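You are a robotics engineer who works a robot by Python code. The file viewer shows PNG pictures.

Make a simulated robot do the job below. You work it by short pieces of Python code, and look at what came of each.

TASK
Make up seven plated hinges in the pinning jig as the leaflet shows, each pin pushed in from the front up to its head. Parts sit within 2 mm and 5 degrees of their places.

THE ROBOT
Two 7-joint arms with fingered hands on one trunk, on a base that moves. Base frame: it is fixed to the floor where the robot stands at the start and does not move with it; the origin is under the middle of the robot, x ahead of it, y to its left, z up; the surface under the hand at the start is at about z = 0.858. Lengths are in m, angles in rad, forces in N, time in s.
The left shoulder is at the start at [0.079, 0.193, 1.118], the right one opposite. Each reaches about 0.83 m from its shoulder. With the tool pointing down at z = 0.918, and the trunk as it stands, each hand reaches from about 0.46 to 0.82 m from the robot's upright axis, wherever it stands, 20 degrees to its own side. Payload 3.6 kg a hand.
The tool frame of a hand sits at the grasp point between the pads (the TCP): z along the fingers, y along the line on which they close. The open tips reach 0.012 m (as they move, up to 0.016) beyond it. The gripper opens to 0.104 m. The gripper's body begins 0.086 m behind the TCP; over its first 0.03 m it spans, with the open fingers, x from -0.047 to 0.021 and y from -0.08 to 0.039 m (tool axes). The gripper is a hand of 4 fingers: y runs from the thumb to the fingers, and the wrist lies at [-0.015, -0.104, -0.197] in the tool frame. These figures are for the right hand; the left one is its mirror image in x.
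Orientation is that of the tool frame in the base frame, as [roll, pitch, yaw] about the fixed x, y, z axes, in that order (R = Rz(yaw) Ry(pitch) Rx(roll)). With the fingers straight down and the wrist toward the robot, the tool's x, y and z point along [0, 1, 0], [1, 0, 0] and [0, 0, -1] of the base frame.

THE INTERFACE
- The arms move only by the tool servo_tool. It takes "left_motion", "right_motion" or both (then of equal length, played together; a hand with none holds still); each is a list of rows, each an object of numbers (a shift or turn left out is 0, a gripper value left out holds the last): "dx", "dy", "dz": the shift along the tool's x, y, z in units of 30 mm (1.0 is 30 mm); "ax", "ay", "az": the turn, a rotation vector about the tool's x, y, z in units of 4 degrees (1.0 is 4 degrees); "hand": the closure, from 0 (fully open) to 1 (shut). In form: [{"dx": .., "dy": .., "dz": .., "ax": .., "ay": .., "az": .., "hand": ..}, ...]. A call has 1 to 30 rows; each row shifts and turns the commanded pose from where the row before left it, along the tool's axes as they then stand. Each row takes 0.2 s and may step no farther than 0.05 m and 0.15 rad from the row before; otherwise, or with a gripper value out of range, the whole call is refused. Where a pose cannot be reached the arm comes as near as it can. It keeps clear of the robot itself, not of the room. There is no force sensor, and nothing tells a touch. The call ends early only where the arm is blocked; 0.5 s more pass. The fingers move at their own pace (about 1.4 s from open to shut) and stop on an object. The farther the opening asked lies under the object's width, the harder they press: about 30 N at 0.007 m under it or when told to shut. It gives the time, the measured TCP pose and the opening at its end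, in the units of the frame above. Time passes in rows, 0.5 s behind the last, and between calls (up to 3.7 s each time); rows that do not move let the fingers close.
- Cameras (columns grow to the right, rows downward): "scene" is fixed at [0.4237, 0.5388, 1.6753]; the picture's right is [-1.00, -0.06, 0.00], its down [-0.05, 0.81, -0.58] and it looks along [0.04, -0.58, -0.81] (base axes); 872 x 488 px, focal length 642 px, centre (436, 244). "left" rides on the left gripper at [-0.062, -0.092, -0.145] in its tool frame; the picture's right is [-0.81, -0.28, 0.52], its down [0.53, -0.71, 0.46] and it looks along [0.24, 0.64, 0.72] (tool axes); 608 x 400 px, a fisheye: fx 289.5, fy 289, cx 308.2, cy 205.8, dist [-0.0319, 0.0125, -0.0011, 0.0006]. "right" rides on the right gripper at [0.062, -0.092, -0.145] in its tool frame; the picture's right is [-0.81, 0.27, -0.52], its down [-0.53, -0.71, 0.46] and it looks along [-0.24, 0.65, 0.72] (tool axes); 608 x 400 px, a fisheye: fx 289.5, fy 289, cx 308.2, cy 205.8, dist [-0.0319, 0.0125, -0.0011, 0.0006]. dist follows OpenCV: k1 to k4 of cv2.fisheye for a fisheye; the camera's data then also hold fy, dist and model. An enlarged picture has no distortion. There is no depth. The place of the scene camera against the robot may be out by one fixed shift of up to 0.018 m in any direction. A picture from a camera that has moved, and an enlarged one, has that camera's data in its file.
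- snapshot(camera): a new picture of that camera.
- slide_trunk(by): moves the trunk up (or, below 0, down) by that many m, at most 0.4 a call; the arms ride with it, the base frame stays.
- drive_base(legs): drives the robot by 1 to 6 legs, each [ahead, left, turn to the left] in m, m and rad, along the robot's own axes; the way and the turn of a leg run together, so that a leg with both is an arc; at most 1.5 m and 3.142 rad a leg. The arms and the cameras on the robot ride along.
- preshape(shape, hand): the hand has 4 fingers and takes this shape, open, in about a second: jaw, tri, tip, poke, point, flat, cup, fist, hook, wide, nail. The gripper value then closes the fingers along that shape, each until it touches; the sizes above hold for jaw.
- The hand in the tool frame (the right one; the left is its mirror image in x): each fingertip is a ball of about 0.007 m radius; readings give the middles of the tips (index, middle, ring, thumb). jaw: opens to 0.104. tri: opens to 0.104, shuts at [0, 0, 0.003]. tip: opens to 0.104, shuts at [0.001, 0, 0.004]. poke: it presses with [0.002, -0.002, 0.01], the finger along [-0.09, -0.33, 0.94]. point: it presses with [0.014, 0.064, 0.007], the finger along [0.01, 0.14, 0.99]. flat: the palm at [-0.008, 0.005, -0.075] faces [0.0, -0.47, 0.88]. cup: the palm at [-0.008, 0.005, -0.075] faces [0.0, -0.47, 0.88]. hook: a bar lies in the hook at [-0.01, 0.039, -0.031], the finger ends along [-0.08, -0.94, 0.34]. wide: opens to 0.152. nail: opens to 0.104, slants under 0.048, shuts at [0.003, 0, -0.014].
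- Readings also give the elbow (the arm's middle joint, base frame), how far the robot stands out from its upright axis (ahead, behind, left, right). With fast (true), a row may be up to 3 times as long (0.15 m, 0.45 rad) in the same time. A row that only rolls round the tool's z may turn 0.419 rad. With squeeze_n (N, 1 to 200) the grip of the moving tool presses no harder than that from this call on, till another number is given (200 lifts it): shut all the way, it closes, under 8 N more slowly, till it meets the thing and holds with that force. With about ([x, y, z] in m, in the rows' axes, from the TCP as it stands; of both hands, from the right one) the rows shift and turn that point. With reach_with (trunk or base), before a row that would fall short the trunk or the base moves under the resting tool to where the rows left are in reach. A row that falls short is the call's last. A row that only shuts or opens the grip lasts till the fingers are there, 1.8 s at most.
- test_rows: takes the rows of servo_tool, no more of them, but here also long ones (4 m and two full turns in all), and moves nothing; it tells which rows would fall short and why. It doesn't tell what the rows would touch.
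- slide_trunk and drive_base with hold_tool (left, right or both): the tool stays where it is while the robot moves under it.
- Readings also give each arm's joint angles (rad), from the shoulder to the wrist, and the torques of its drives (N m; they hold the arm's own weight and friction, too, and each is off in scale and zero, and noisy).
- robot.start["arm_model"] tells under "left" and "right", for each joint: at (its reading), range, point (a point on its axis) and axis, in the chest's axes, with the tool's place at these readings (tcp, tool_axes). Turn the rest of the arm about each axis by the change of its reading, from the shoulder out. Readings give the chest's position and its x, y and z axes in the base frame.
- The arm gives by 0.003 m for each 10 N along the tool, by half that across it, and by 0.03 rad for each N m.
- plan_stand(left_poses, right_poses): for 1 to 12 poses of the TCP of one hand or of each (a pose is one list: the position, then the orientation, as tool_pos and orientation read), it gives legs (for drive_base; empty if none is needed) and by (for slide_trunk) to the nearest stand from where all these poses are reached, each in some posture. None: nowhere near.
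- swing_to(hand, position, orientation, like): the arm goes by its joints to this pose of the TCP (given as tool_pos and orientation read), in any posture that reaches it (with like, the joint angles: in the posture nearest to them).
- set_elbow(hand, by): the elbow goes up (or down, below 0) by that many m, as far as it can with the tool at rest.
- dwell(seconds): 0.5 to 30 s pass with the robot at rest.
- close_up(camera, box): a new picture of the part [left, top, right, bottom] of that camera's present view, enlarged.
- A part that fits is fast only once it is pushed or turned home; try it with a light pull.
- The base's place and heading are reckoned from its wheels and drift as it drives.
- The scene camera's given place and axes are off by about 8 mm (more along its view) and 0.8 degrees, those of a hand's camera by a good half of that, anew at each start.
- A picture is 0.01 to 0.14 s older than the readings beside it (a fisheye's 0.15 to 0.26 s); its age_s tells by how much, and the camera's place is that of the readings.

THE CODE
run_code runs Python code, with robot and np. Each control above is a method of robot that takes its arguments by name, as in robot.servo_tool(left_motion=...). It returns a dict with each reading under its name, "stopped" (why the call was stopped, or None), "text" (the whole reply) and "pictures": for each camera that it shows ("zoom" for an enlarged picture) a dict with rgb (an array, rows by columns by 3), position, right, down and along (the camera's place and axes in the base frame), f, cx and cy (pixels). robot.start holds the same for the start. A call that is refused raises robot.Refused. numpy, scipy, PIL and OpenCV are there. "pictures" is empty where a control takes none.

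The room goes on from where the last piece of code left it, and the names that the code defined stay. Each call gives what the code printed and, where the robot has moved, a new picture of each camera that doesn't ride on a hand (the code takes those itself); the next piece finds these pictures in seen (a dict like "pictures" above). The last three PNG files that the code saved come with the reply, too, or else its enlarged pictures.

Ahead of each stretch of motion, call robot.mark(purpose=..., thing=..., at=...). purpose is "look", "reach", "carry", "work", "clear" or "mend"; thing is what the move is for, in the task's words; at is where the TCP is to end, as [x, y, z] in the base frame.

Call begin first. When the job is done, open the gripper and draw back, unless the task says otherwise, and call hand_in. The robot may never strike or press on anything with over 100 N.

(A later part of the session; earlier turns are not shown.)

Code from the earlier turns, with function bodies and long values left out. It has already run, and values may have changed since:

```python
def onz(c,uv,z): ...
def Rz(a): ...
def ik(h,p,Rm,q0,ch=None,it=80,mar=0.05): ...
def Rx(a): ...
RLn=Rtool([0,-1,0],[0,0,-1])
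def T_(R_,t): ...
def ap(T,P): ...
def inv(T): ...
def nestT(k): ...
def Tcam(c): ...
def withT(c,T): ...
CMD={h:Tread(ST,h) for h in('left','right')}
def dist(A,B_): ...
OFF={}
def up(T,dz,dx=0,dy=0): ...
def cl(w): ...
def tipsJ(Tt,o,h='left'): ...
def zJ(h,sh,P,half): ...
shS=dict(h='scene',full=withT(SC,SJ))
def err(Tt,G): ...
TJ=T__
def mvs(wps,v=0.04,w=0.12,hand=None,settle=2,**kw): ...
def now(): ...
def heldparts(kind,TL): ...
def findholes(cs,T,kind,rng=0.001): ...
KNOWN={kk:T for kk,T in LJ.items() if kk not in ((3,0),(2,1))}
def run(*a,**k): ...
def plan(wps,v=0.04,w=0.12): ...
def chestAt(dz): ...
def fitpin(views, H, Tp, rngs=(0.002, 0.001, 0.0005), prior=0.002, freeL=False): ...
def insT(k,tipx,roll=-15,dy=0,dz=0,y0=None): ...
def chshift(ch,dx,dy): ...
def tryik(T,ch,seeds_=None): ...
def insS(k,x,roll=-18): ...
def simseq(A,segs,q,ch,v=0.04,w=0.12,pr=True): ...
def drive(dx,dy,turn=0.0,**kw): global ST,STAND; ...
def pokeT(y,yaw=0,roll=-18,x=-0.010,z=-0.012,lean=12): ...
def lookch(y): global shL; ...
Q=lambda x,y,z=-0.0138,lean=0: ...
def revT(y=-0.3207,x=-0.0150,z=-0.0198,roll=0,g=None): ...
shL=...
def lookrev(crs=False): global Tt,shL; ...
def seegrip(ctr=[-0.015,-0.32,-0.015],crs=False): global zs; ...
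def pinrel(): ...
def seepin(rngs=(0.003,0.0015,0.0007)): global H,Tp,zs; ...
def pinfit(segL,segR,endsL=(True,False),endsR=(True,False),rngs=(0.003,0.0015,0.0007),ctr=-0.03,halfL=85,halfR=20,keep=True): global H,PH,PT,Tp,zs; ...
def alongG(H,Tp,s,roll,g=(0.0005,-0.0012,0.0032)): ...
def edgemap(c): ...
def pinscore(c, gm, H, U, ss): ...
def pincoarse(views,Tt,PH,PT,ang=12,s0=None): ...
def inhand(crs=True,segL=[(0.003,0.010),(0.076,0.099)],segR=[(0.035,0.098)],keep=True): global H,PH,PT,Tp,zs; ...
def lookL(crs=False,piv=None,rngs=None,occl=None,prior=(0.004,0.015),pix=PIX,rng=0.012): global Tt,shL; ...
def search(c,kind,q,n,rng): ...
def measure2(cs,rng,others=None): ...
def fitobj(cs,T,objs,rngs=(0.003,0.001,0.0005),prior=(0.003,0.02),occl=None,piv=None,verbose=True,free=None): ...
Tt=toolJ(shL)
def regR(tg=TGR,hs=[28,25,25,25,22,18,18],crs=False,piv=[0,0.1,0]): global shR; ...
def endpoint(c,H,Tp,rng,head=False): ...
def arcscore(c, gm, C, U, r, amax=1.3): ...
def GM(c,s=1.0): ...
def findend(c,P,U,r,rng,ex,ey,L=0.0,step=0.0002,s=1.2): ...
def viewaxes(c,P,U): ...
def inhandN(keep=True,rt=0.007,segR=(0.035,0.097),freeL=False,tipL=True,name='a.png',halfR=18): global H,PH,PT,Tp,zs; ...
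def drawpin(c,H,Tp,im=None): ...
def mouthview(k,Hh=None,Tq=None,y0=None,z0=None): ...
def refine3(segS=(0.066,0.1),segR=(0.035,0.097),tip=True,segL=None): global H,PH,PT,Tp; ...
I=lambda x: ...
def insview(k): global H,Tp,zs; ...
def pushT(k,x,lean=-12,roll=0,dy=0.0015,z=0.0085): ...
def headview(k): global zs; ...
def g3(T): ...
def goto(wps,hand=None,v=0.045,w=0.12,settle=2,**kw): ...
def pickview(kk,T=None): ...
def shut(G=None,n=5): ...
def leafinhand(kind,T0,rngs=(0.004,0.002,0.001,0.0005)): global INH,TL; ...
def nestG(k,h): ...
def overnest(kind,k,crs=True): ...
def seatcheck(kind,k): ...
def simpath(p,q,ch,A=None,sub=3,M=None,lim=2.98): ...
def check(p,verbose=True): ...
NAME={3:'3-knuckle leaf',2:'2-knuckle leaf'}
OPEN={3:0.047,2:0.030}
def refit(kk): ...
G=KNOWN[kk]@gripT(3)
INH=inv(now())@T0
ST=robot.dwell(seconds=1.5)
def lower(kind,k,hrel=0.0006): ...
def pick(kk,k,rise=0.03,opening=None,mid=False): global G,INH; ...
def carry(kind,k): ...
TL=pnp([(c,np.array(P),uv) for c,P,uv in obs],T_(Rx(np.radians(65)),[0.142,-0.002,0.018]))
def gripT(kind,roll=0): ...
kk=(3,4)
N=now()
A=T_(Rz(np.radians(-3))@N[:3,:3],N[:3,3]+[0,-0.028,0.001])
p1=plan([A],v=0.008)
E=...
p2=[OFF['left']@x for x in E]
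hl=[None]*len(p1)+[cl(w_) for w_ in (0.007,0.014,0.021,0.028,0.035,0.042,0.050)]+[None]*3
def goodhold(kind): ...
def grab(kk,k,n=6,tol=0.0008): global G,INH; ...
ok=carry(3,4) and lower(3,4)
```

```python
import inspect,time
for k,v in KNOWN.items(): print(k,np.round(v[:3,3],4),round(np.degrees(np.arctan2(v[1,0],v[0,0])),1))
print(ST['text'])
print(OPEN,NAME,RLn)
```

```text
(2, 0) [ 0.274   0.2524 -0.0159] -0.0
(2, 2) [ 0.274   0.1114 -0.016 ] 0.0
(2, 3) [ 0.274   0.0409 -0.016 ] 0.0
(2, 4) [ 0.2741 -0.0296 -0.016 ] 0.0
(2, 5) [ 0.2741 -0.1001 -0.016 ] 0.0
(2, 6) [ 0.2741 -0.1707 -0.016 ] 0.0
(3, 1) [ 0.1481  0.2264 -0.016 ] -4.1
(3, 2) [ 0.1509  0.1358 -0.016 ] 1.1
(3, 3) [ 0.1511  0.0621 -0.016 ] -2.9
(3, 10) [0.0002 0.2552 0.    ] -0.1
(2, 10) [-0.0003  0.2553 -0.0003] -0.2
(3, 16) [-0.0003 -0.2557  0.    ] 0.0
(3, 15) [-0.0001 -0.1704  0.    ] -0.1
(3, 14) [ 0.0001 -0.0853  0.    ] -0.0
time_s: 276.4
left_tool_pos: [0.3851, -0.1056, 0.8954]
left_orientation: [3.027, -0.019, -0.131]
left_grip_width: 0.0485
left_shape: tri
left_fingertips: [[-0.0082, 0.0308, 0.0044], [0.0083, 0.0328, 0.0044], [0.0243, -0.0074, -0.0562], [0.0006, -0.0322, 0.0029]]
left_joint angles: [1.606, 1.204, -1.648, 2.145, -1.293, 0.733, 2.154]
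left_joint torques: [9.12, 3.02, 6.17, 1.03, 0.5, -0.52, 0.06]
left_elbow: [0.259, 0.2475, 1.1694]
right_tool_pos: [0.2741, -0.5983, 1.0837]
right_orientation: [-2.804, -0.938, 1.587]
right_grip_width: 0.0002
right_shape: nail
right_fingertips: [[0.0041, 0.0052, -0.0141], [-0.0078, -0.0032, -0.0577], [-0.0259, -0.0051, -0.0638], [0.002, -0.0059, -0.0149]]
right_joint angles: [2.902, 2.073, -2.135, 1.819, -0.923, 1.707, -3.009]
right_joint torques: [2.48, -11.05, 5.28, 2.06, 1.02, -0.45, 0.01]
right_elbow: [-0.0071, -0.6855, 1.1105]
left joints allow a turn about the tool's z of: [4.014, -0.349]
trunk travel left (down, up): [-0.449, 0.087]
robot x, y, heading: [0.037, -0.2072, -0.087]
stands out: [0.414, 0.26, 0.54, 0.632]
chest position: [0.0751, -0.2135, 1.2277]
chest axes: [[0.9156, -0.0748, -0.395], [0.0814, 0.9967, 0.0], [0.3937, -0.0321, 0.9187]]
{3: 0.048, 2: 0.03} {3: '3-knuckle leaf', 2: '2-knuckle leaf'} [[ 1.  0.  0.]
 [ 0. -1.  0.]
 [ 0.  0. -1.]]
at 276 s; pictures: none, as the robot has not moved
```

```python
ok=pick((3,3),3); print(ok)
```

```text
sim: rows 10 err 0.0002 clear 0.144/0.144 margin 0.35 q [ 1.7   0.99 -1.55  1.32 -1.04  1.23  1.65]
left t=278.9 J [145.7807  41.6681   9.1949] err mm [ 1.97 -2.09 -0.02] deg [-0.08 -0.12 -0.17] w 0.0484 stopped None
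  coarse [ 4.  2. -1.]
  fit n=679 holes=12 med=0.025mm d [-0.3   0.51 -0.88] [-0.18 -0.02 -0.11] sd [0.06 0.05 0.14]
  fit n=185 holes=3 med=0.025mm d [-0.01  0.23  0.27] [ 0.03  0.09 -0.09] sd [0.09 0.15 0.31]
  at [146.59  43.27  13.65] off goal mm [-3.71 -2.76 23.61] deg [ 0.14 -0.07  0.19]
  sim: rows 5 err 0.0000 clear 0.140/0.140 margin 0.78 q [ 1.65  0.95 -1.54  1.25 -1.04  1.21  1.59]
left t=280.4 J [148.0179  46.2165 -15.6009] err mm [ 0.77 -0.26 -1.22] deg [ 0.05 -0.2   0.02] w 0.0484 stopped None
  fit n=637 holes=10 med=0.020mm d [ 0.46 -0.53 -0.18] [-0.2   0.2  -0.18] sd [0.06 0.04 0.12]
  fit n=170 holes=2 med=0.015mm d [ 0.02  0.08 -0.01] [0.06 0.02 0.01] sd [0.08 0.22 0.35]
  at [149.83  46.55  -9.78] off goal mm [-0.49  0.45  0.19] deg [ 0.13 -0.22  0.17]
  tips in leaf [[-8.6, -46.5, 0.4], [7.4, -46.6, 1.1], [-0.0, 16.4, 4.3]]
left t=282.4 J [147.9191  46.204  -15.3007] err mm [ 0.67 -0.26 -0.92] deg [ 0.05 -0.2   0.02] w 0.0357 stopped None
left t=283.9 J [148.4372  45.4305  -0.803 ] err mm [ 1.02 -1.07 -0.42] deg [ 0.05 -0.2   0.02] w 0.0322 stopped None
  fit n=576 holes=8 med=0.017mm d [ 0.16 -0.5   1.45] [0.02 0.09 0.  ] sd [0.06 0.04 0.12]
  fit n=156 holes=3 med=0.029mm d [ 0.09  0.08 -2.37] [9.39 1.46 1.44] sd [0.09 0.22 0.25]
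  tool in leaf [ -0.74 -14.61   7.89] [-7.25 -1.68 -1.21] tips [[-9.1, -36.3, 6.7], [0.2, 7.7, 2.0]]
  held: off 2.8 mm 9.5 deg, lowest corner 6.2 over battens
  holes 3 width 0.0322
True
at 284 s; pictures: scene, a.png
```

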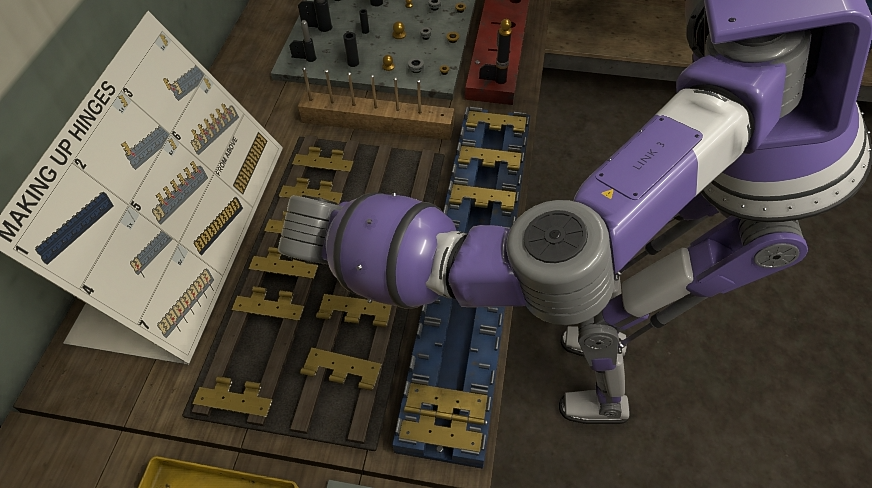

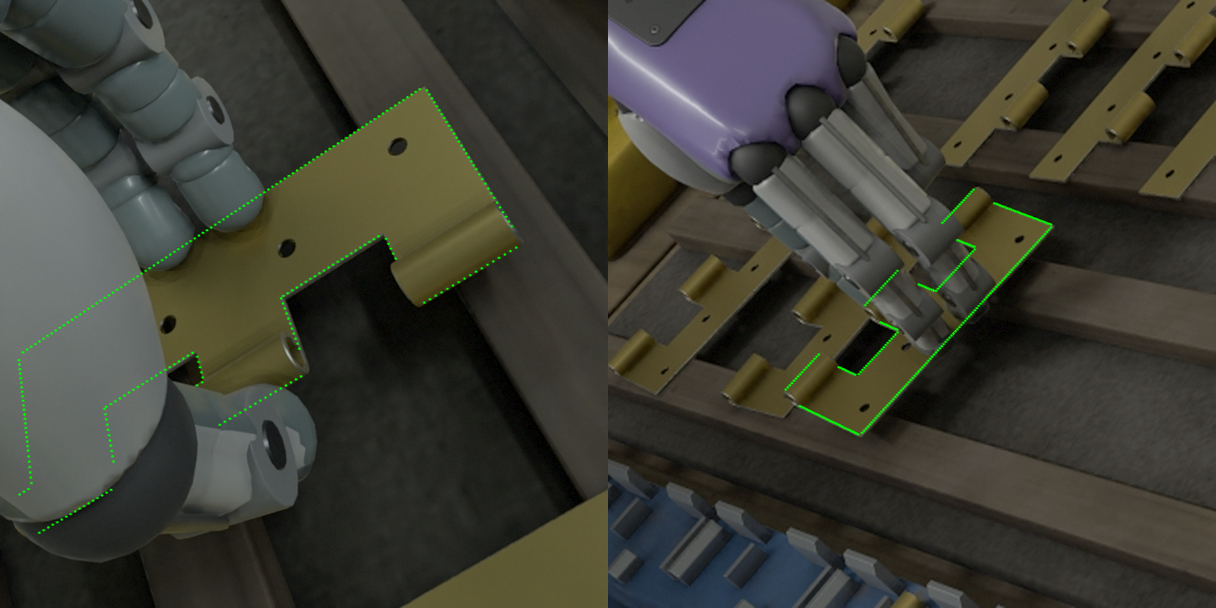

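```python
ok=carry(3,3) and lower(3,3); print(ok)
```

```text
sim: rows 9 err 0.0001 clear 0.157/0.157 margin 0.47 q [ 1.57  1.4  -1.56  2.04 -1.03  0.9   1.78]
left t=286.2 J [ -5.0093 -16.0726  22.4581] err mm [ 0.79 -0.65 -0.74] deg [-0.12 -0.13 -0.06] w 0.0313 stopped None
  coarse [-5.  1. -1.]
  fit n=1420 holes=12 med=0.048mm d [ 0.65 -0.1  -0.41] [ 0.18 -0.01  0.13] sd [0.03 0.03 0.08]
  fit n=150 holes=2 med=0.021mm d [-0.07  0.52 -0.44] [-1.18 -1.27  0.21] sd [0.08 0.28 0.33]
  tool in leaf [ -0.48 -15.29   8.4 ] [-6.09 -0.39 -1.36] tips [[-9.0, -37.0, 6.9], [0.1, 8.0, 2.8]]
  at [ 1.22 -0.33 18.1 ] off goal mm [ 1.22 -0.33 18.1 ] deg [-1.36 -1.25  0.08]
left t=287.5 J [ -6.8279 -16.167   11.5612] err mm [ 1.26 -0.97 -1.2 ] deg [-0.22 -0.37  0.1 ] w 0.0321 stopped None
  fit n=1337 holes=9 med=0.052mm d [ 1.08 -0.69  0.42] [ 0.01  0.11 -0.1 ] sd [0.03 0.04 0.08]
  fit n=148 holes=2 med=0.017mm d [-0.04 -0.01  0.12] [0.36 0.02 0.07] sd [0.08 0.28 0.33]
  tool in leaf [ -0.44 -15.23   8.26] [-6.45 -0.41 -1.43] tips [[-9.0, -36.9, 6.9], [0.2, 8.1, 2.5]]
  at [-2.35  0.68  7.81] off goal mm [-2.35  0.68  7.81] deg [ 0.35 -0.09  0.17]
left t=289.0 J [ -4.9837 -17.3449   5.9557] err mm [ 0.77 -1.5   0.33] deg [ 0.04 -0.2  -0.13] w 0.0323 stopped None
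left t=290.6 J [ -4.9834 -17.3453   6.1557] err mm [ 0.77 -1.5   0.53] deg [ 0.04 -0.2  -0.08] w 0.0478 stopped None
  fit n=1244 holes=9 med=0.052mm d [ 0.19 -0.54 -0.69] [-0.25 -0.13  0.14] sd [0.03 0.03 0.07]
  fit n=116 holes=3 med=0.019mm d [-0.21 -0.31 -0.22] [-0.01 -0.06 -0.03] sd [0.07 0.2  0.24]
  tool in leaf [ -0.43 -14.42   9.71] [-6.2  -0.21 -1.53] tips [[-9.4, -45.7, 9.5], [-0.3, 17.0, 3.4]]
  at [-0.2  -0.31 -0.22] off goal mm [-0.2  -0.31 -0.22] deg [-0.01 -0.06 -0.03]
  seated
True
at 291 s; pictures: scene, a.png
```

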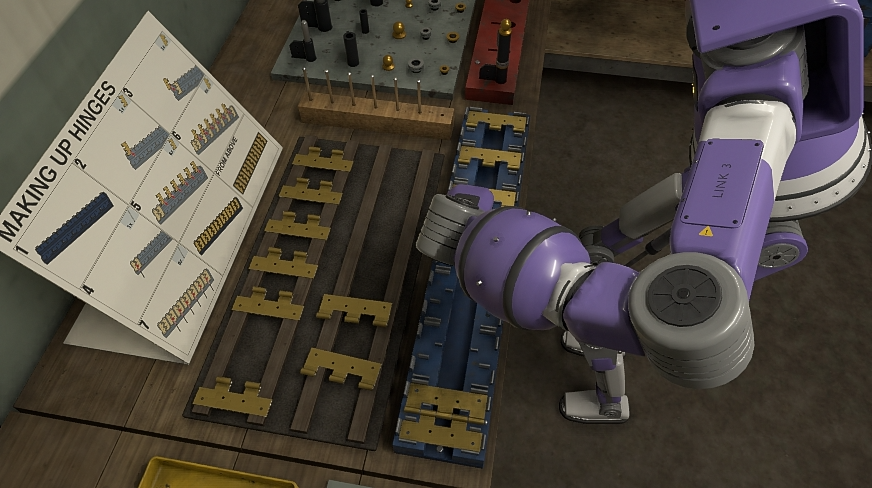

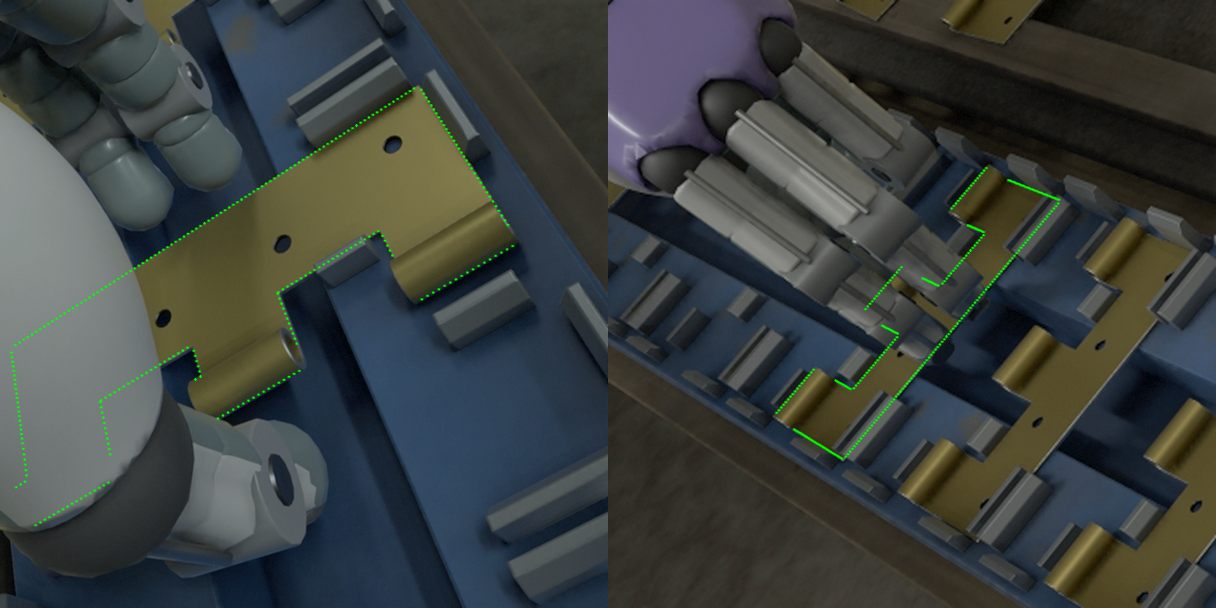

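```python
ok=pick((3,2),2); print(ok)
if ok: ok=carry(3,2) and lower(3,2); print(ok)
```

```text
sim: rows 10 err 0.0001 clear 0.146/0.146 margin 0.49 q [ 1.64  1.02 -1.46  1.12 -1.02  1.34  1.5 ]
left t=293.2 J [149.0311 116.3836   8.8264] err mm [ 3.31 -3.03  1.81] deg [-0.29  0.07 -0.25] w 0.0482 stopped None
  coarse [ 3.  1. -2.]
  fit n=441 holes=9 med=0.061mm d [-0.9   0.01  0.32] [ 0.8  -0.72  0.52] sd [0.13 0.16 0.19]
  fit n=191 holes=3 med=0.019mm d [-0.49  0.83  1.57] [-0.01  0.55 -0.37] sd [0.09 0.17 0.32]
  at [149.17 118.58  13.51] off goal mm [-1.65 -1.79 22.16] deg [-0.79  0.17 -0.14]
  sim: rows 5 err 0.0000 clear 0.141/0.141 margin 0.67 q [ 1.65  0.99 -1.51  1.06 -1.    1.31  1.46]
left t=294.7 J [149.2673 119.9864 -15.3675] err mm [ 1.98 -1.4  -0.27] deg [-0.13 -0.22 -0.17] w 0.0482 stopped None
  fit n=454 holes=8 med=0.042mm d [ 1.4  -0.78  0.61] [-0.08  0.29 -0.14] sd [0.09 0.06 0.15]
  fit n=170 holes=2 med=0.030mm d [-0.04 -0.    0.03] [-0.04  0.   -0.04] sd [0.09 0.23 0.37]
  at [149.41 121.15  -9.26] off goal mm [-1.37  0.78 -0.64] deg [ 0.12 -0.29  0.18]
  tips in leaf [[-9.3, -46.7, 0.4], [6.4, -45.8, 1.0], [-2.1, 16.5, 3.4]]
left t=296.7 J [149.2671 119.9866 -15.4675] err mm [ 1.98 -1.4  -0.37] deg [-0.13 -0.22 -0.17] w 0.0376 stopped None
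left t=298.2 J [149.8951 119.127   -1.6701] err mm [ 2.53 -2.15 -0.57] deg [-0.13 -0.28 -0.17] w 0.0372 stopped None
  fit n=353 holes=5 med=0.031mm d [ 1.39  1.9  -1.43] [-1.19 -0.12 -0.1 ] sd [0.38 0.16 0.56]
  fit n=155 holes=2 med=0.033mm d [-0.23  3.26  0.94] [ 0.02  1.   -0.94] sd [0.12 0.24 0.39]
  tool in leaf [ -1.18 -18.79   4.19] [ 2.1  -1.27  1.14] tips [[-9.5, -43.8, -0.8], [-2.8, 8.3, 2.4]]
  held: off 3.2 mm 1.7 deg, lowest corner 16.1 over battens
  holes 2 width 0.0372
True
  sim: rows 9 err 0.0002 clear 0.162/0.162 margin 0.56 q [ 1.6   1.5  -1.56  1.95 -1.1   1.01  1.75]
left t=300.7 J [-2.1694 63.6471 13.4996] err mm [ 2.07 -3.49 -0.86] deg [ 0.12  0.18 -0.16] w 0.0372 stopped None
  coarse [-7.  2.  4.]
  fit n=1181 holes=11 med=0.051mm d [1.35 0.43 1.17] [ 0.46  0.29 -0.2 ] sd [0.03 0.03 0.08]
  fit n=155 holes=2 med=0.022mm d [ 0.15 -0.14 -0.18] [ 1.14 -2.2   0.67] sd [0.08 0.22 0.33]
  tool in leaf [ -1.17 -18.54   4.43] [0.97 0.93 0.44] tips [[-9.9, -43.5, 0.2], [-2.5, 8.5, 2.2]]
  at [ 2.52 82.73 12.54] off goal mm [ 2.52 -2.46 12.54] deg [ 0.68 -2.49  0.89]
left t=302.2 J [-6.2212 68.0043  9.8148] err mm [ 2.09 -1.63 -0.29] deg [-0.18 -0.05  0.21] w 0.0372 stopped None
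  fit n=1178 holes=8 med=0.059mm d [ 0.84 -2.34 -1.84] [ 0.32  0.17 -0.33] sd [0.03 0.03 0.08]
  fit n=155 holes=2 med=0.016mm d [0.01 0.   0.  ] [ 0.04  0.05 -0.03] sd [0.08 0.22 0.34]
  tool in leaf [ -1.18 -18.54   4.42] [0.93 0.88 0.47] tips [[-9.9, -43.5, 0.3], [-2.5, 8.5, 2.2]]
  at [-2.06 87.58  9.84] off goal mm [-2.06  2.39  9.84] deg [-0.28 -0.12  0.3 ]
left t=303.7 J [-6.05   65.6243  1.7101] err mm [ 0.34 -1.46  0.96] deg [ 0.04 -0.19 -0.07] w 0.0372 stopped None
left t=305.4 J [-6.1984 66.0113  0.8111] err mm [ 0.24 -1.06  0.06] deg [ 0.04 -0.19 -0.07] w 0.0476 stopped None
  fit n=1122 holes=4 med=0.054mm d [0.65 0.44 0.56] [-0.22  0.03  0.18] sd [0.03 0.03 0.08]
  fit n=137 holes=2 med=0.020mm d [-0.27 -0.24 -0.15] [ 0.18 -0.06 -0.04] sd [0.08 0.23 0.37]
  tool in leaf [ -1.62 -18.73   4.55] [0.97 0.92 0.33] tips [[-10.9, -49.8, 0.3], [-1.7, 13.6, 2.4]]
  at [-0.26 84.95 -0.1 ] off goal mm [-0.26 -0.24 -0.1 ] deg [ 0.18 -0.06 -0.04]
  seated
True
at 305 s; pictures: scene, a.png
```

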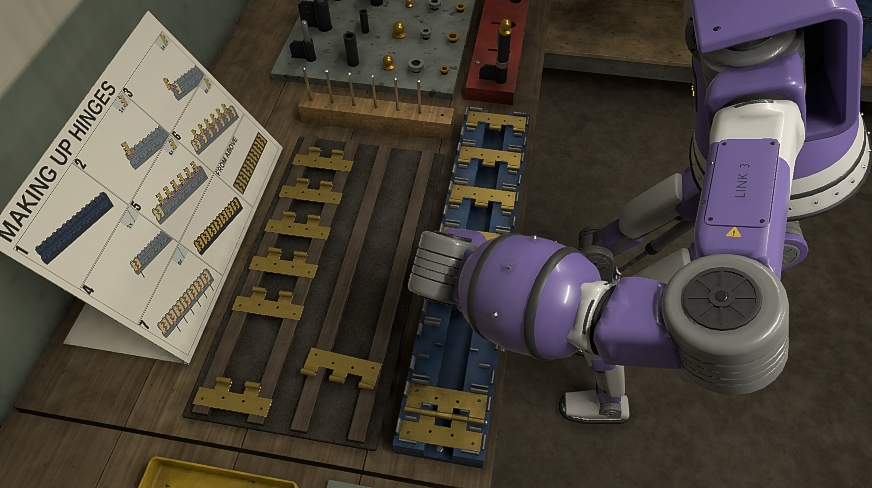

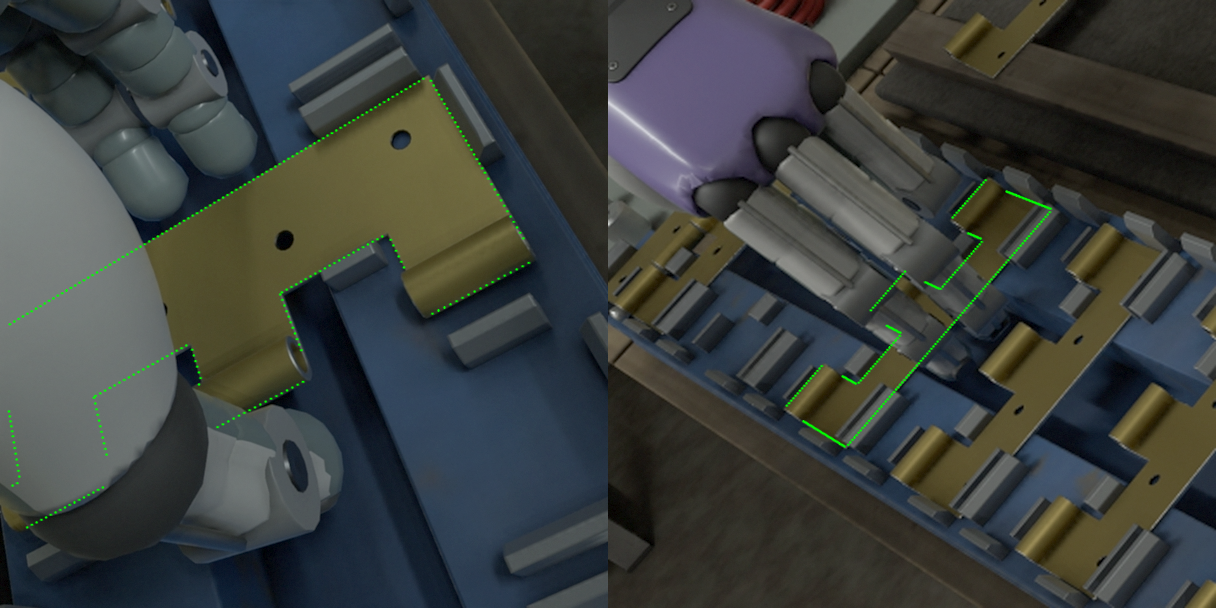

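```python
q0=np.array(ST['left_joint angles']); N=now()
def seqfor(items):
    segs=[]
    for kk,k in items:
        G=KNOWN[kk]@gripT(kk[0]); Pn=nestT(k)@gripT(kk[0])
        segs+=[('pk%d%d'%kk,[up(G,0.05),G]),('n%d'%k,[up(G,0.04),up(Pn,0.03),Pn,up(Pn,0.04)])]
    return segs
for dx,dy,dz in [(0,0.15,0.1),(0,0.25,0.1),(0,0.1,0.05),(0,0.2,0.05),(0,0.15,0.0),(0,0.05,0.0),(0,0.0,0.0),(0.03,0.2,0.1)]:
    ch=chshift(chestAt(dz),dx,dy); print(dx,dy,dz)
    A=up(N,0.04)
    q,e=ik('left',(TJ@A)[:3,3],(TJ@A)[:3,:3],q0,ch,mar=0.05)
    r=simseq(A,seqfor([((3,1),1),((2,0),1),((2,2),2),((2,3),3),((2,4),4),((2,5),5),((2,6),6)]),q,ch,pr=False)
    print('  ',' '.join('%s:%.0f/%.0f/%.1f'%(x[0],x[1]*1000,x[2]*1000,x[3]) for x in r))
```

```text
0 0.15 0.1
   pk31:0/140/0.4 n1:0/149/0.4 pk20:60/144/0.3 n1:58/96/0.2 pk22:17/81/0.0 n2:193/51/0.0 pk23:185/83/0.0 n3:0/134/0.2 pk24:0/122/0.3 n4:0/134/0.2 pk25:2/122/0.2 n5:0/113/0.0 pk26:16/115/0.1 n6:176/76/0.0
0 0.25 0.1
   pk31:0/138/0.3 n1:0/147/0.3 pk20:26/129/0.3 n1:23/141/0.3 pk22:1/122/0.2 n2:0/134/0.3 pk23:0/122/0.3 n3:0/134/0.1 pk24:7/122/0.0 n4:2/96/0.0 pk25:24/99/0.1 n5:177/72/0.0 pk26:167/103/0.0 n6:44/63/0.0
0 0.1 0.05
   pk31:0/128/0.3 n1:0/137/0.5 pk20:66/146/0.0 n1:168/70/0.0 pk22:160/94/0.0 n2:6/98/0.3 pk23:0/89/0.4 n3:0/78/0.3 pk24:0/74/0.3 n4:0/60/0.2 pk25:0/56/0.3 n5:0/25/0.1 pk26:0/33/0.1 n6:0/-5/0.0
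0 0.2 0.05
   pk31:0/126/0.2 n1:0/136/0.3 pk20:21/121/0.3 n1:20/93/0.3 pk22:0/77/0.4 n2:0/66/0.2 pk23:0/61/0.3 n3:0/46/0.2 pk24:0/43/0.3 n4:0/13/0.1 pk25:0/21/0.1 n5:0/-9/0.0 pk26:5/-5/0.1 n6:200/66/0.0
0 0.15 0.0
   pk31:0/114/0.2 n1:0/123/0.3 pk20:27/121/0.1 n1:214/53/0.0 pk22:205/82/0.0 n2:237/48/0.0 pk23:227/83/0.0 n3:244/63/0.0 pk24:233/95/0.0 n4:237/91/0.0 pk25:227/107/0.0 n5:217/102/0.0 pk26:208/113/0.0 n6:212/78/0.0
0 0.05 0.0
   pk31:0/115/0.3 n1:0/125/0.3 pk20:78/136/0.0 n1:172/72/0.0 pk22:164/97/0.0 n2:209/55/0.0 pk23:199/83/0.0 n3:234/48/0.0 pk24:223/81/0.0 n4:244/59/0.0 pk25:233/91/0.0 n5:240/87/0.0 pk26:229/107/0.0 n6:221/104/0.0
0 0.0 0.0
   pk31:0/117/0.2 n1:0/126/0.2 pk20:92/106/0.0 n1:92/103/0.0 pk22:31/80/0.0 n2:188/64/0.0 pk23:180/91/0.0 n3:221/51/0.0 pk24:211/81/0.0 n4:240/50/0.0 pk25:229/82/0.0 n5:244/69/0.0 pk26:233/100/0.0 n6:233/96/0.0
0.03 0.2 0.1
   pk31:0/140/0.2 n1:0/150/0.2 pk20:17/128/0.2 n1:14/140/0.3 pk22:0/119/0.4 n2:0/129/0.2 pk23:0/117/0.3 n3:0/126/0.2 pk24:0/116/0.2 n4:0/104/0.0 pk25:0/105/0.1 n5:0/32/0.0 pk26:0/36/0.1 n6:0/25/0.0
at 305 s; pictures: none, as the robot has not moved
```

```python
for dx,dy,dz in [(0.03,0.25,0.1),(0.03,0.3,0.1),(0.05,0.25,0.1),(0.05,0.22,0.1),(0,0.33,0.1),(0.03,0.25,0.06),(0.03,0.05,0.1),(0.03,0.0,0.1),(0.03,-0.05,0.1)]:
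    ch=chshift(chestAt(dz),dx,dy); print(dx,dy,dz)
    A=up(N,0.04)
    q,e=ik('left',(TJ@A)[:3,3],(TJ@A)[:3,:3],q0,ch,mar=0.05)
    r=simseq(A,seqfor([((3,1),1),((2,0),1),((2,2),2),((2,3),3),((2,4),4),((2,5),5),((2,6),6)][(0 if dy>0.1 else 4):]),q,ch,pr=False)
    print('  ',' '.join('%s:%.0f/%.0f/%.1f'%(x[0],x[1]*1000,x[2]*1000,x[3]) for x in r))
c=seen['scene']
cS=withT(c,Tcam(shS['full'])) if 'shS' in globals() else None
for uv,z in [((562,405),-0.86),((563,340),-0.86),((708,185),0.05),((708,185),0.0),((706,190),0.1)]:
    print(uv,z,np.round(onz(cS,np.array(uv,float),z),3))
print(np.round(TJ,4)); print(robot.start['text'][:1500])
```

```text
0.03 0.25 0.1
   pk31:0/140/0.2 n1:0/149/0.2 pk20:0/122/0.2 n1:0/135/0.3 pk22:0/122/0.3 n2:0/133/0.2 pk23:0/122/0.2 n3:0/133/0.0 pk24:0/122/0.1 n4:0/49/0.0 pk25:0/52/0.1 n5:0/24/0.0 pk26:19/28/0.0 n6:213/28/0.0
0.03 0.3 0.1
   pk31:0/110/0.1 n1:0/129/0.2 pk20:0/119/0.2 n1:0/128/0.2 pk22:0/113/0.3 n2:0/117/0.2 pk23:0/113/0.2 n3:0/82/0.0 pk24:0/84/0.1 n4:0/28/0.0 pk25:11/32/0.1 n5:6/27/0.0 pk26:29/31/0.0 n6:27/138/0.0
0.05 0.25 0.1
   pk31:0/140/0.1 n1:0/150/0.1 pk20:0/122/0.2 n1:0/135/0.2 pk22:0/122/0.2 n2:0/133/0.1 pk23:0/122/0.2 n3:0/132/0.0 pk24:0/114/0.1 n4:0/27/0.0 pk25:0/30/0.1 n5:0/8/0.0 pk26:0/11/0.1 n6:0/19/0.0
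0.05 0.22 0.1
   pk31:0/140/0.1 n1:0/151/0.1 pk20:0/122/0.2 n1:0/135/0.2 pk22:0/122/0.3 n2:0/134/0.1 pk23:0/122/0.2 n3:0/132/0.1 pk24:0/121/0.1 n4:0/48/0.0 pk25:0/51/0.1 n5:0/10/0.0 pk26:0/13/0.1 n6:0/13/0.0
0 0.33 0.1
   pk31:0/119/0.1 n1:0/130/0.3 pk20:9/124/0.2 n1:5/136/0.2 pk22:0/122/0.2 n2:0/116/0.2 pk23:9/121/0.2 n3:4/96/0.0 pk24:26/104/0.0 n4:177/73/0.0 pk25:167/105/0.0 n5:48/61/0.0 pk26:60/66/0.0 n6:58/100/0.0
0.03 0.25 0.06
   pk31:0/130/0.1 n1:0/139/0.1 pk20:0/118/0.2 n1:0/128/0.2 pk22:0/114/0.2 n2:0/124/0.1 pk23:0/113/0.2 n3:0/88/0.0 pk24:0/89/0.1 n4:0/-17/0.0 pk25:0/-14/0.1 n5:0/-25/0.0 pk26:0/-21/0.0 n6:0/-12/0.0
0.03 0.05 0.1
   pk24:0/122/0.4 n4:0/134/0.2 pk25:0/122/0.3 n5:0/134/0.1 pk26:0/122/0.2 n6:0/76/0.0
0.03 0.0 0.1
   pk24:0/122/0.5 n4:0/134/0.3 pk25:0/122/0.3 n5:0/134/0.2 pk26:0/122/0.2 n6:0/134/0.0
0.03 -0.05 0.1
   pk24:5/123/0.2 n4:2/135/0.2 pk25:0/122/0.4 n5:0/134/0.2 pk26:0/122/0.3 n6:0/135/0.2
(562, 405) -0.86 [-0.248 -0.146 -0.86 ]
(563, 340) -0.86 [-0.238 -0.338 -0.86 ]
(708, 185) 0.05 [-0.328 -0.141  0.05 ]
(708, 185) 0.0 [-0.347 -0.188  0.   ]
(706, 190) 0.1 [-0.306 -0.084  0.1  ]
[[ 0.9929  0.1187 -0.0016  0.402 ]
 [-0.1187  0.9929  0.002  -0.0021]
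 [ 0.0018 -0.0018  1.      0.8889]
 [ 0.      0.      0.      1.    ]]
time_s: 0.0
left_tool_pos: [0.5386, 0.2215, 1.0868]
left_orientation: [-3.142, -0.001, 1.57]
left_grip_width: 0.104
left_shape: jaw
left_fingertips: [[-0.0057, 0.058, 0.0023], [0.0113, 0.06, 0.0036], [0.0271, 0.0598, 0.0005], [0.0001, -0.0587, 0.0015]]
left_joint angles: [1.826, 0.744, -0.56, 1.909, 1.004, -1.974, 0.702]
left_joint torques: [13.35, 1.88, 5.46, -0.34, -0.41, 0.4, 0.1]
left_elbow: [0.3143, 0.3932, 1.07]
right_tool_pos: [0.4817, -0.1969, 1.1044]
right_orientation: [3.141, 0.0, 1.571]
right_grip_width: 0.1037
right_shape: jaw
right_fingertips: [[0.0056, 0.0572, 0.0029], [-0.0104, 0.0587, 0.0042], [-0.028, 0.0596, 0.0], [0.0002, -0.0591, 0.002]]
right_joint angles: [1.983, 0.845, -0.698, 2.096, -1.913, 1.991, -2.189]
right_joint torques: [11.74, 0.22, 4.37, -0.32, -0.24, -0.55, 0.06]
right_elbow: [0.2989, -0.4151, 1.107]
trunk travel left (down, up): [-0.35, 0.186]
robot x, y, heading: [-0.0038, 0.0024, 0.005]
stands out: [0.615, 0.273, 0.471, 0.491]
chest position: [0.0618, 0.0001, 1.1281]
chest axes: [[0.8515, 0.0, -0.5243], [0.0, 1.0, 0.0], [0.5243, 0.0, 0.8515]]
at 305 s; pictures: none, as the robot has not moved
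```

```python
N=now(); G=KNOWN[(3,1)]@gripT(3)
robot.mark(purpose='reach',thing=NAME[3],at=ap(OFF['left'],G[:3,3]).tolist())
ok=goto([(up(N,0.02),0.012),up(N,0.045,0.015),up(G,0.07,-0.05,-0.04)],settle=0)
if ok:
    drive(0.035,0.24,hold_tool='left'); print(ST['text'])
    lookL(True,rng=0.02); print(np.round(Tt[:3,3],4))
    regR(crs=True)
```

```text
sim: rows 7 err 0.0001 clear 0.155/0.155 margin 0.50 q [ 1.7   1.22 -1.42  1.25 -1.02  1.51  1.42]
left t=307.3 J [ 91.1589 173.1162  56.4343] err mm [-0.85  2.12  0.55] deg [-0.14 -0.22 -0.32] w 0.047 stopped None
stopped None base J [-0.307 -0.003] hd 0.037
time_s: 312.7
left_tool_pos: [0.5154, 0.1613, 0.945]
left_orientation: [-3.104, -0.001, -0.19]
left_grip_width: 0.047
left_shape: tri
left_fingertips: [[-0.0094, 0.0311, 0.0039], [0.0096, 0.0307, 0.0035], [0.0244, -0.007, -0.0545], [0.0001, -0.0323, 0.0027]]
left_joint angles: [1.759, 1.105, -1.538, 1.946, -1.222, 1.073, 2.15]
left_joint torques: [11.23, 1.7, 7.13, 0.12, 0.57, -0.47, 0.06]
left_elbow: [0.3575, 0.465, 1.1815]
right_tool_pos: [0.3371, -0.3609, 1.0845]
right_orientation: [-2.804, -0.938, 1.588]
right_grip_width: 0.0002
right_shape: nail
right_fingertips: [[0.0041, 0.0052, -0.0141], [-0.0078, -0.0032, -0.0577], [-0.0259, -0.0051, -0.0638], [0.002, -0.0059, -0.0149]]
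right_joint angles: [2.904, 2.072, -2.129, 1.819, -0.92, 1.709, -3.005]
right_joint torques: [2.51, -11.11, 5.21, 2.4, 1.06, -0.42, -0.03]
right_elbow: [0.0544, -0.4477, 1.1063]
trunk travel left (down, up): [-0.448, 0.088]
robot x, y, heading: [0.0986, 0.0291, -0.082]
stands out: [0.483, 0.26, 0.525, 0.632]
chest position: [0.1372, 0.0247, 1.2276]
chest axes: [[0.9147, -0.0735, -0.3973], [0.0801, 0.9968, 0.0], [0.396, -0.0318, 0.9177]]
  coarse [3. 1. 2.]
  fit n=1518 holes=13 med=0.054mm d [-0.36  0.45 -0.14] [ 0.12 -0.22  0.06] sd [0.04 0.04 0.1 ]
[0.0953 0.1731 0.0583]
  coarse [ 1.  9. -1.]
  fit n=5035 holes=26 med=0.067mm d [-0.6  -2.93 -0.65] [-0.14 -0.09  0.02] sd [0.02 0.08 0.06]
at 313 s; pictures: scene, 1850_zoom.png, 1851_zoom.png, 1852_zoom.png
```

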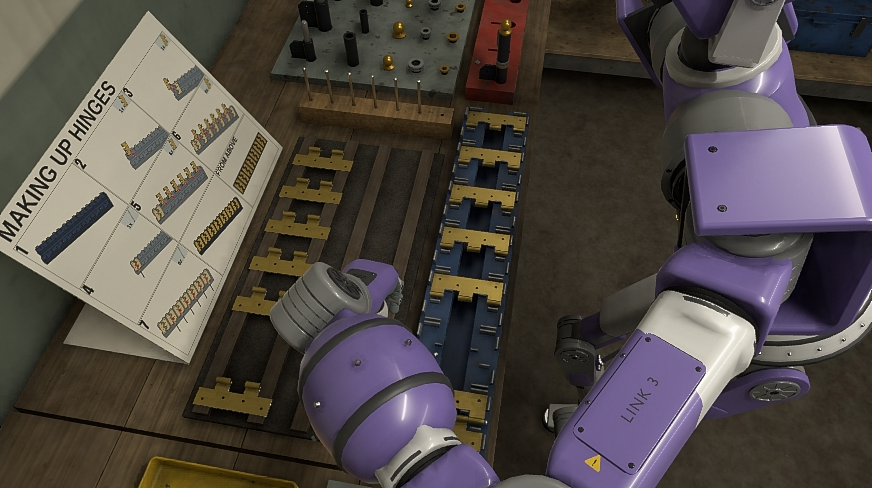

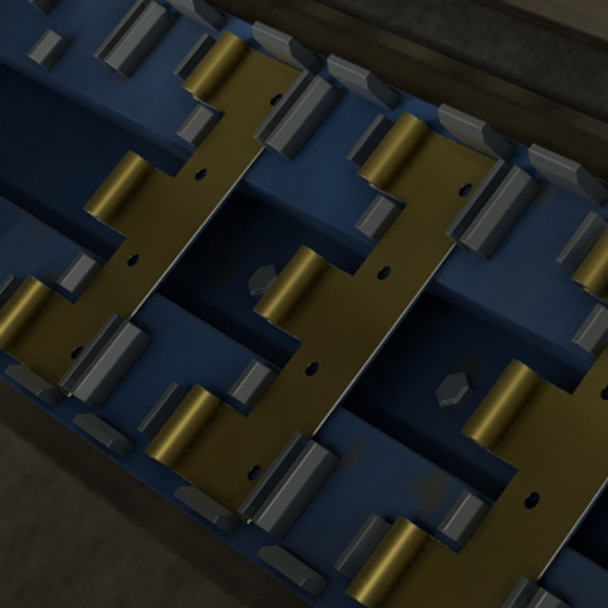

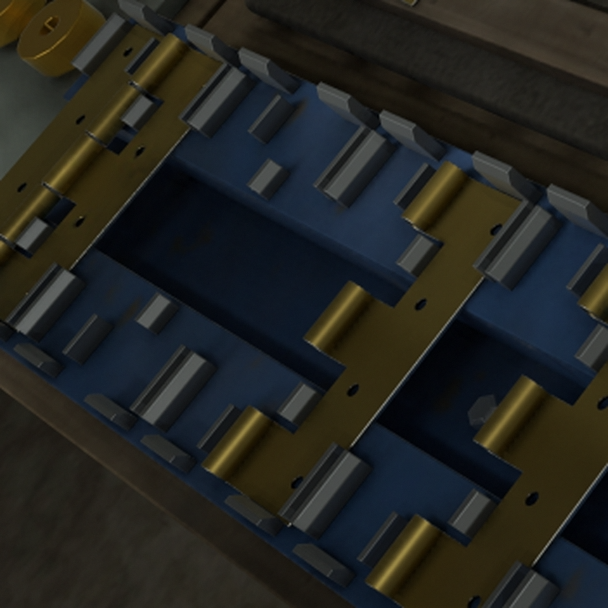

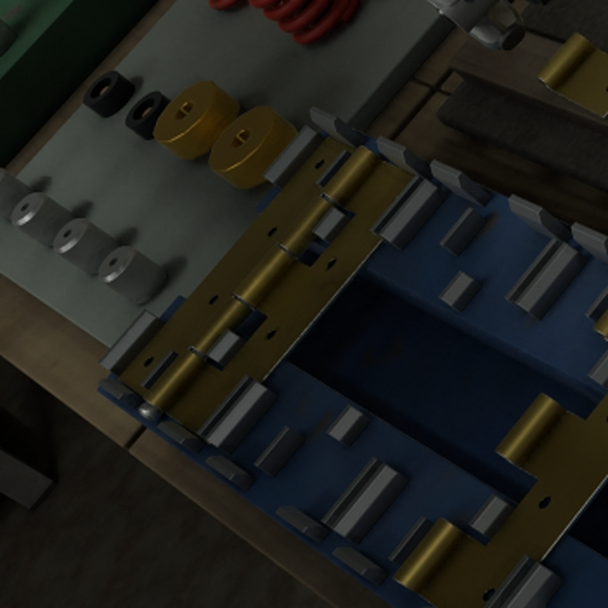

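```python
ok=pick((3,1),1,rise=0); print(ok)
if ok: ok=carry(3,1) and lower(3,1); print(ok)
```

```text
sim: rows 5 err 0.0001 clear 0.161/0.161 margin 0.61 q [ 1.68  1.01 -1.54  1.63 -1.16  1.1   1.89]
left t=314.1 J [145.1229 213.9095   8.9127] err mm [ 0.55  0.89 -0.89] deg [-0.22  0.02 -0.32] w 0.047 stopped None
  coarse [ 3. -0. -2.]
  fit n=350 holes=4 med=0.077mm d [-1.14 -0.    0.64] [0.67 0.47 0.37] sd [0.12 0.11 0.22]
  fit n=205 holes=3 med=0.020mm d [ 0.2  -0.61 -0.7 ] [-0.63 -0.07 -0.48] sd [0.08 0.15 0.29]
  at [145.06 210.15  13.15] off goal mm [-2.04  0.59 24.06] deg [-0.03 -0.44  0.12]
  sim: rows 5 err 0.0000 clear 0.139/0.139 margin 0.89 q [ 1.64  0.98 -1.54  1.58 -1.16  1.08  1.85]
left t=315.6 J [146.7846 212.343  -14.2932] err mm [ 0.24 -0.46 -0.01] deg [-0.22  0.03 -0.27] w 0.047 stopped None
  fit n=284 holes=3 med=0.031mm d [-0.58  0.52 -0.21] [-0.25 -0.21 -0.02] sd [0.08 0.11 0.16]
  fit n=190 holes=2 med=0.022mm d [-0.   -0.    0.13] [0.04 0.01 0.  ] sd [0.08 0.22 0.35]
  at [147.69 209.03 -10.71] off goal mm [ 0.58 -0.52  0.07] deg [0.2  0.21 0.02]
  tips in leaf [[-8.8, -47.7, 0.8], [10.2, -47.3, 1.2], [0.7, 15.6, 4.4]]
left t=317.5 J [146.7961 212.2441 -14.4934] err mm [ 0.24 -0.56 -0.21] deg [-0.22  0.03 -0.27] w 0.0378 stopped None
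left t=319.0 J [146.562  214.4006   0.711 ] err mm [0.2  1.78 0.99] deg [-0.22  0.03 -0.27] w 0.0337 stopped None
  fit n=222 holes=0 med=0.022mm d [ 0.45 -0.07 -0.41] [-0.14 -0.09 -0.24] sd [0.21 0.2  0.22]
  fit n=176 holes=3 med=0.029mm d [ 0.24 -0.82 -2.4 ] [ 9.46  0.63 -0.23] sd [0.09 0.21 0.25]
  tool in leaf [  0.28 -14.62   7.81] [-7.28 -0.4   0.24] tips [[-7.3, -36.7, 6.4], [0.4, 8.1, 3.1]]
  held: off 2.6 mm 9.3 deg, lowest corner 8.0 over battens
  holes 3 width 0.0337
True
  sim: rows 9 err 0.0002 clear 0.158/0.158 margin 0.25 q [ 1.55  1.35 -1.57  2.26 -1.27  0.76  2.14]
left t=321.3 J [ -3.7599 157.9074  22.2758] err mm [-0.82 -0.21  0.78] deg [-0.05  0.02 -0.08] w 0.0337 stopped None
  coarse [-3.  1.  1.]
  fit n=1558 holes=16 med=0.059mm d [ 0.48  0.21 -1.87] [-0.33 -0.04 -0.08] sd [0.03 0.03 0.07]
  fit n=148 holes=3 med=0.016mm d [ 0.05  0.09 -0.1 ] [ 0.46 -0.18  0.23] sd [0.08 0.2  0.22]
  tool in leaf [  0.27 -14.65   7.89] [-7.74 -0.2   0.02] tips [[-7.4, -36.7, 6.7], [0.5, 8.0, 3.0]]
  at [ -0.49 169.16  18.41] off goal mm [-0.49 -1.23 18.41] deg [ 0.79 -0.14  0.31]
left t=322.6 J [ -4.5733 160.3509  11.0817] err mm [-0.69  0.85 -0.22] deg [ 0.2  -0.21  0.29] w 0.0328 stopped None
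  fit n=1403 holes=14 med=0.059mm d [-0.74 -0.49  0.98] [-0.26  0.17 -0.26] sd [0.03 0.04 0.07]
  fit n=148 holes=3 med=0.021mm d [-0.28  0.31 -0.22] [-0.79 -0.19  1.1 ] sd [0.07 0.2  0.23]
  tool in leaf [  0.63 -15.08   8.15] [-6.95  0.06 -1.07] tips [[-7.5, -37.0, 6.7], [-0.7, 7.7, 2.4]]
  at [ -1.11 171.15   6.56] off goal mm [-1.11  0.76  6.56] deg [-0.53 -0.36  1.35]
left t=323.8 J [ -2.9336 160.0531   6.3782] err mm [0.24 1.31 1.18] deg [0.11 0.01 0.1 ] w 0.0318 stopped None
left t=325.4 J [ -2.8462 160.1643   6.3782] err mm [0.34 1.41 1.18] deg [0.11 0.01 0.1 ] w 0.0475 stopped None
  fit n=1364 holes=12 med=0.057mm d [-0.28 -0.51 -0.41] [ 0.15 -0.21  0.15] sd [0.03 0.04 0.07]
  fit n=113 holes=3 med=0.023mm d [ 0.19 -0.16 -0.  ] [-0.01 -0.06 -0.13] sd [0.07 0.2  0.23]
  tool in leaf [  0.72 -14.38   9.19] [-7.09  0.32 -1.08] tips [[-7.7, -45.9, 8.5], [1.1, 17.5, 2.5]]
  at [  0.23 170.23  -0.  ] off goal mm [ 0.23 -0.16 -0.  ] deg [-0.01 -0.06 -0.13]
  seated
True
at 325 s; pictures: scene, a.png
```

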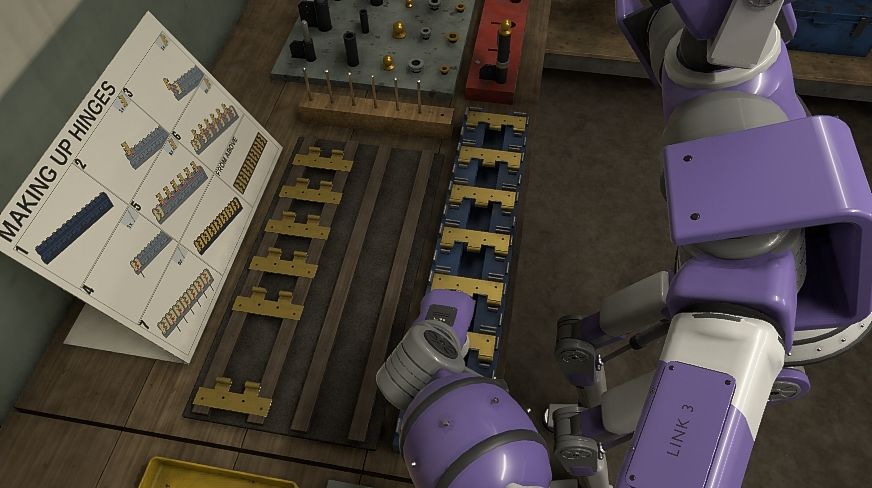

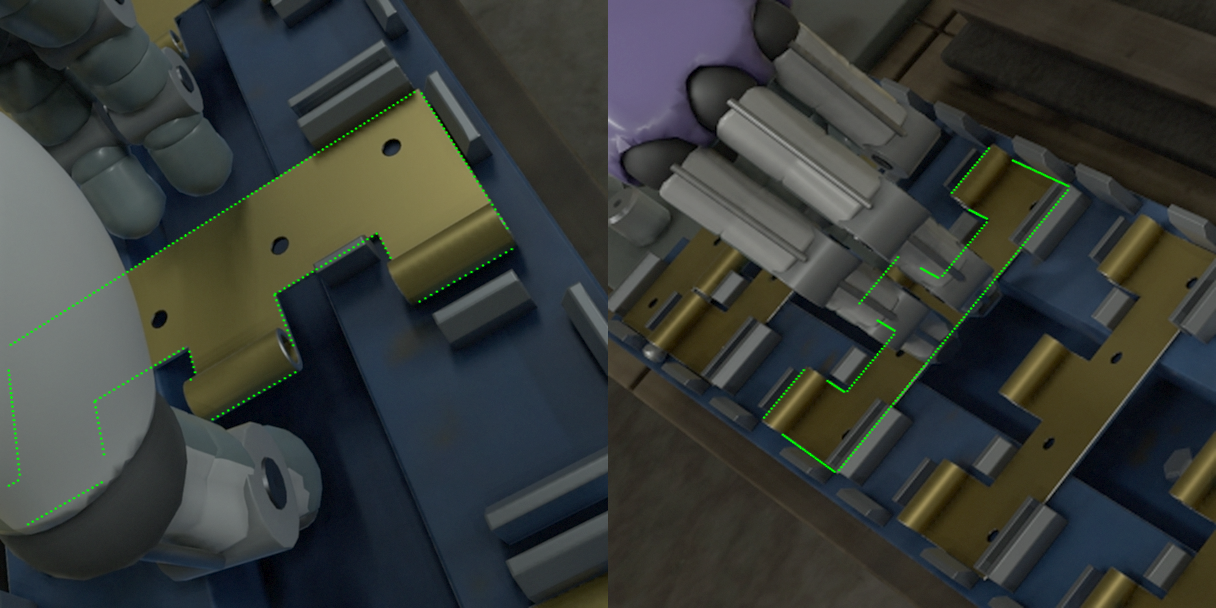

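```python
kk=(2,0); G=KNOWN[kk]@gripT(2); N=now()
robot.mark(purpose='reach',thing=NAME[2],at=ap(OFF['left'],G[:3,3]).tolist())
ok=goto([(up(N,0.018),0.012),up(N,0.042,0.015),up(G,0.075,-0.03)],settle=0)
if ok:
    ST=robot.preshape(shape='nail',hand='left'); print(ST['stopped'],ST['left_grip_width'])
    ok=goto([(up(G,0.022),0.012)],hand=0.030,settle=3)
    lookL(True); refit(kk); G=KNOWN[kk]@gripT(2); err(Tt,G); pickview(kk); print(ST['left_fingertips'])
```

```text
sim: rows 10 err 0.0002 clear 0.143/0.143 margin 0.28 q [ 1.77  0.8  -1.48  0.99 -1.01  1.38  1.62]
left t=327.8 J [238.5716 282.7168  46.1723] err mm [-3.54  2.59  0.14] deg [-0.46  0.18  0.12] w 0.048 stopped None
None 0.0921
  sim: rows 7 err 0.0002 clear 0.142/0.142 margin 0.52 q [ 1.69  0.57 -1.45  0.56 -1.01  1.43  1.39]
left t=331.2 J [272.9135 281.1915  -6.692 ] err mm [0.72 0.39 0.37] deg [-0.3   0.05  0.24] w 0.0303 stopped None
  coarse [ 7. -2. -2.]
  fit n=331 holes=7 med=0.013mm d [-0.56  3.34  2.48] [ 0.31  0.   -0.11] sd [0.1  0.21 0.33]
  fit n=193 holes=2 med=0.021mm d [-0.06  0.14  0.28] [-0.02  0.   -0.  ] sd [0.1  0.24 0.42]
  at [270.08 275.75  -2.92] off goal mm [-6.37 -1.49 21.25] deg [-0.29 -0.    0.11]
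  tips in leaf [[-6.6, 2.1, 26.6], [-6.6, 45.4, 27.4]]
[[-0.0028, 0.0212, -0.0137], [0.0089, -0.0042, -0.0469], [0.025, -0.0075, -0.0562], [-0.0027, -0.0221, -0.0148]]
at 331 s; pictures: scene, a.png
```

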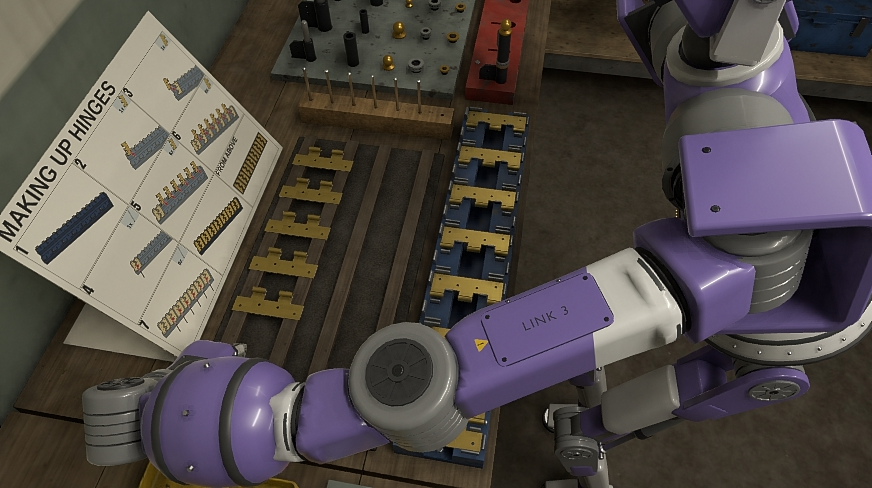

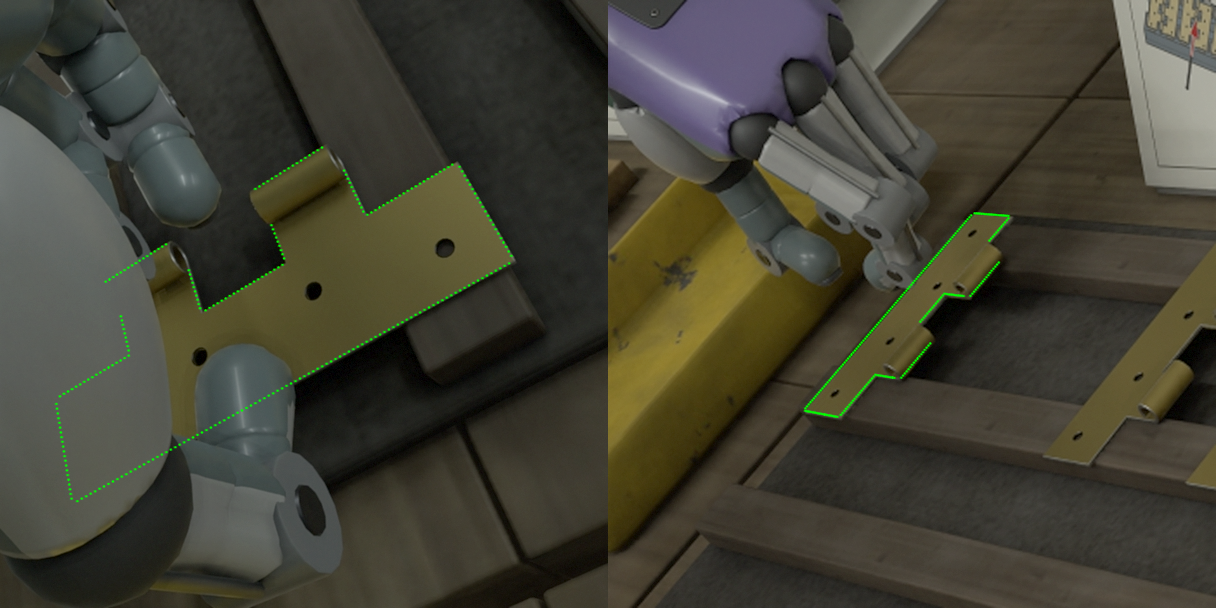

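```python
ok=goto([up(G,0.012),(G,0.007)],v=0.012) and grab(kk,1,n=5); print(ok)
```

```text
sim: rows 5 err 0.0031 clear 0.122/0.122 margin 0.16 q [ 1.68  0.41 -1.43  0.23 -1.02  1.48  1.24]
CHECK FAILED
False
at 331 s; pictures: none, as the robot has not moved
```

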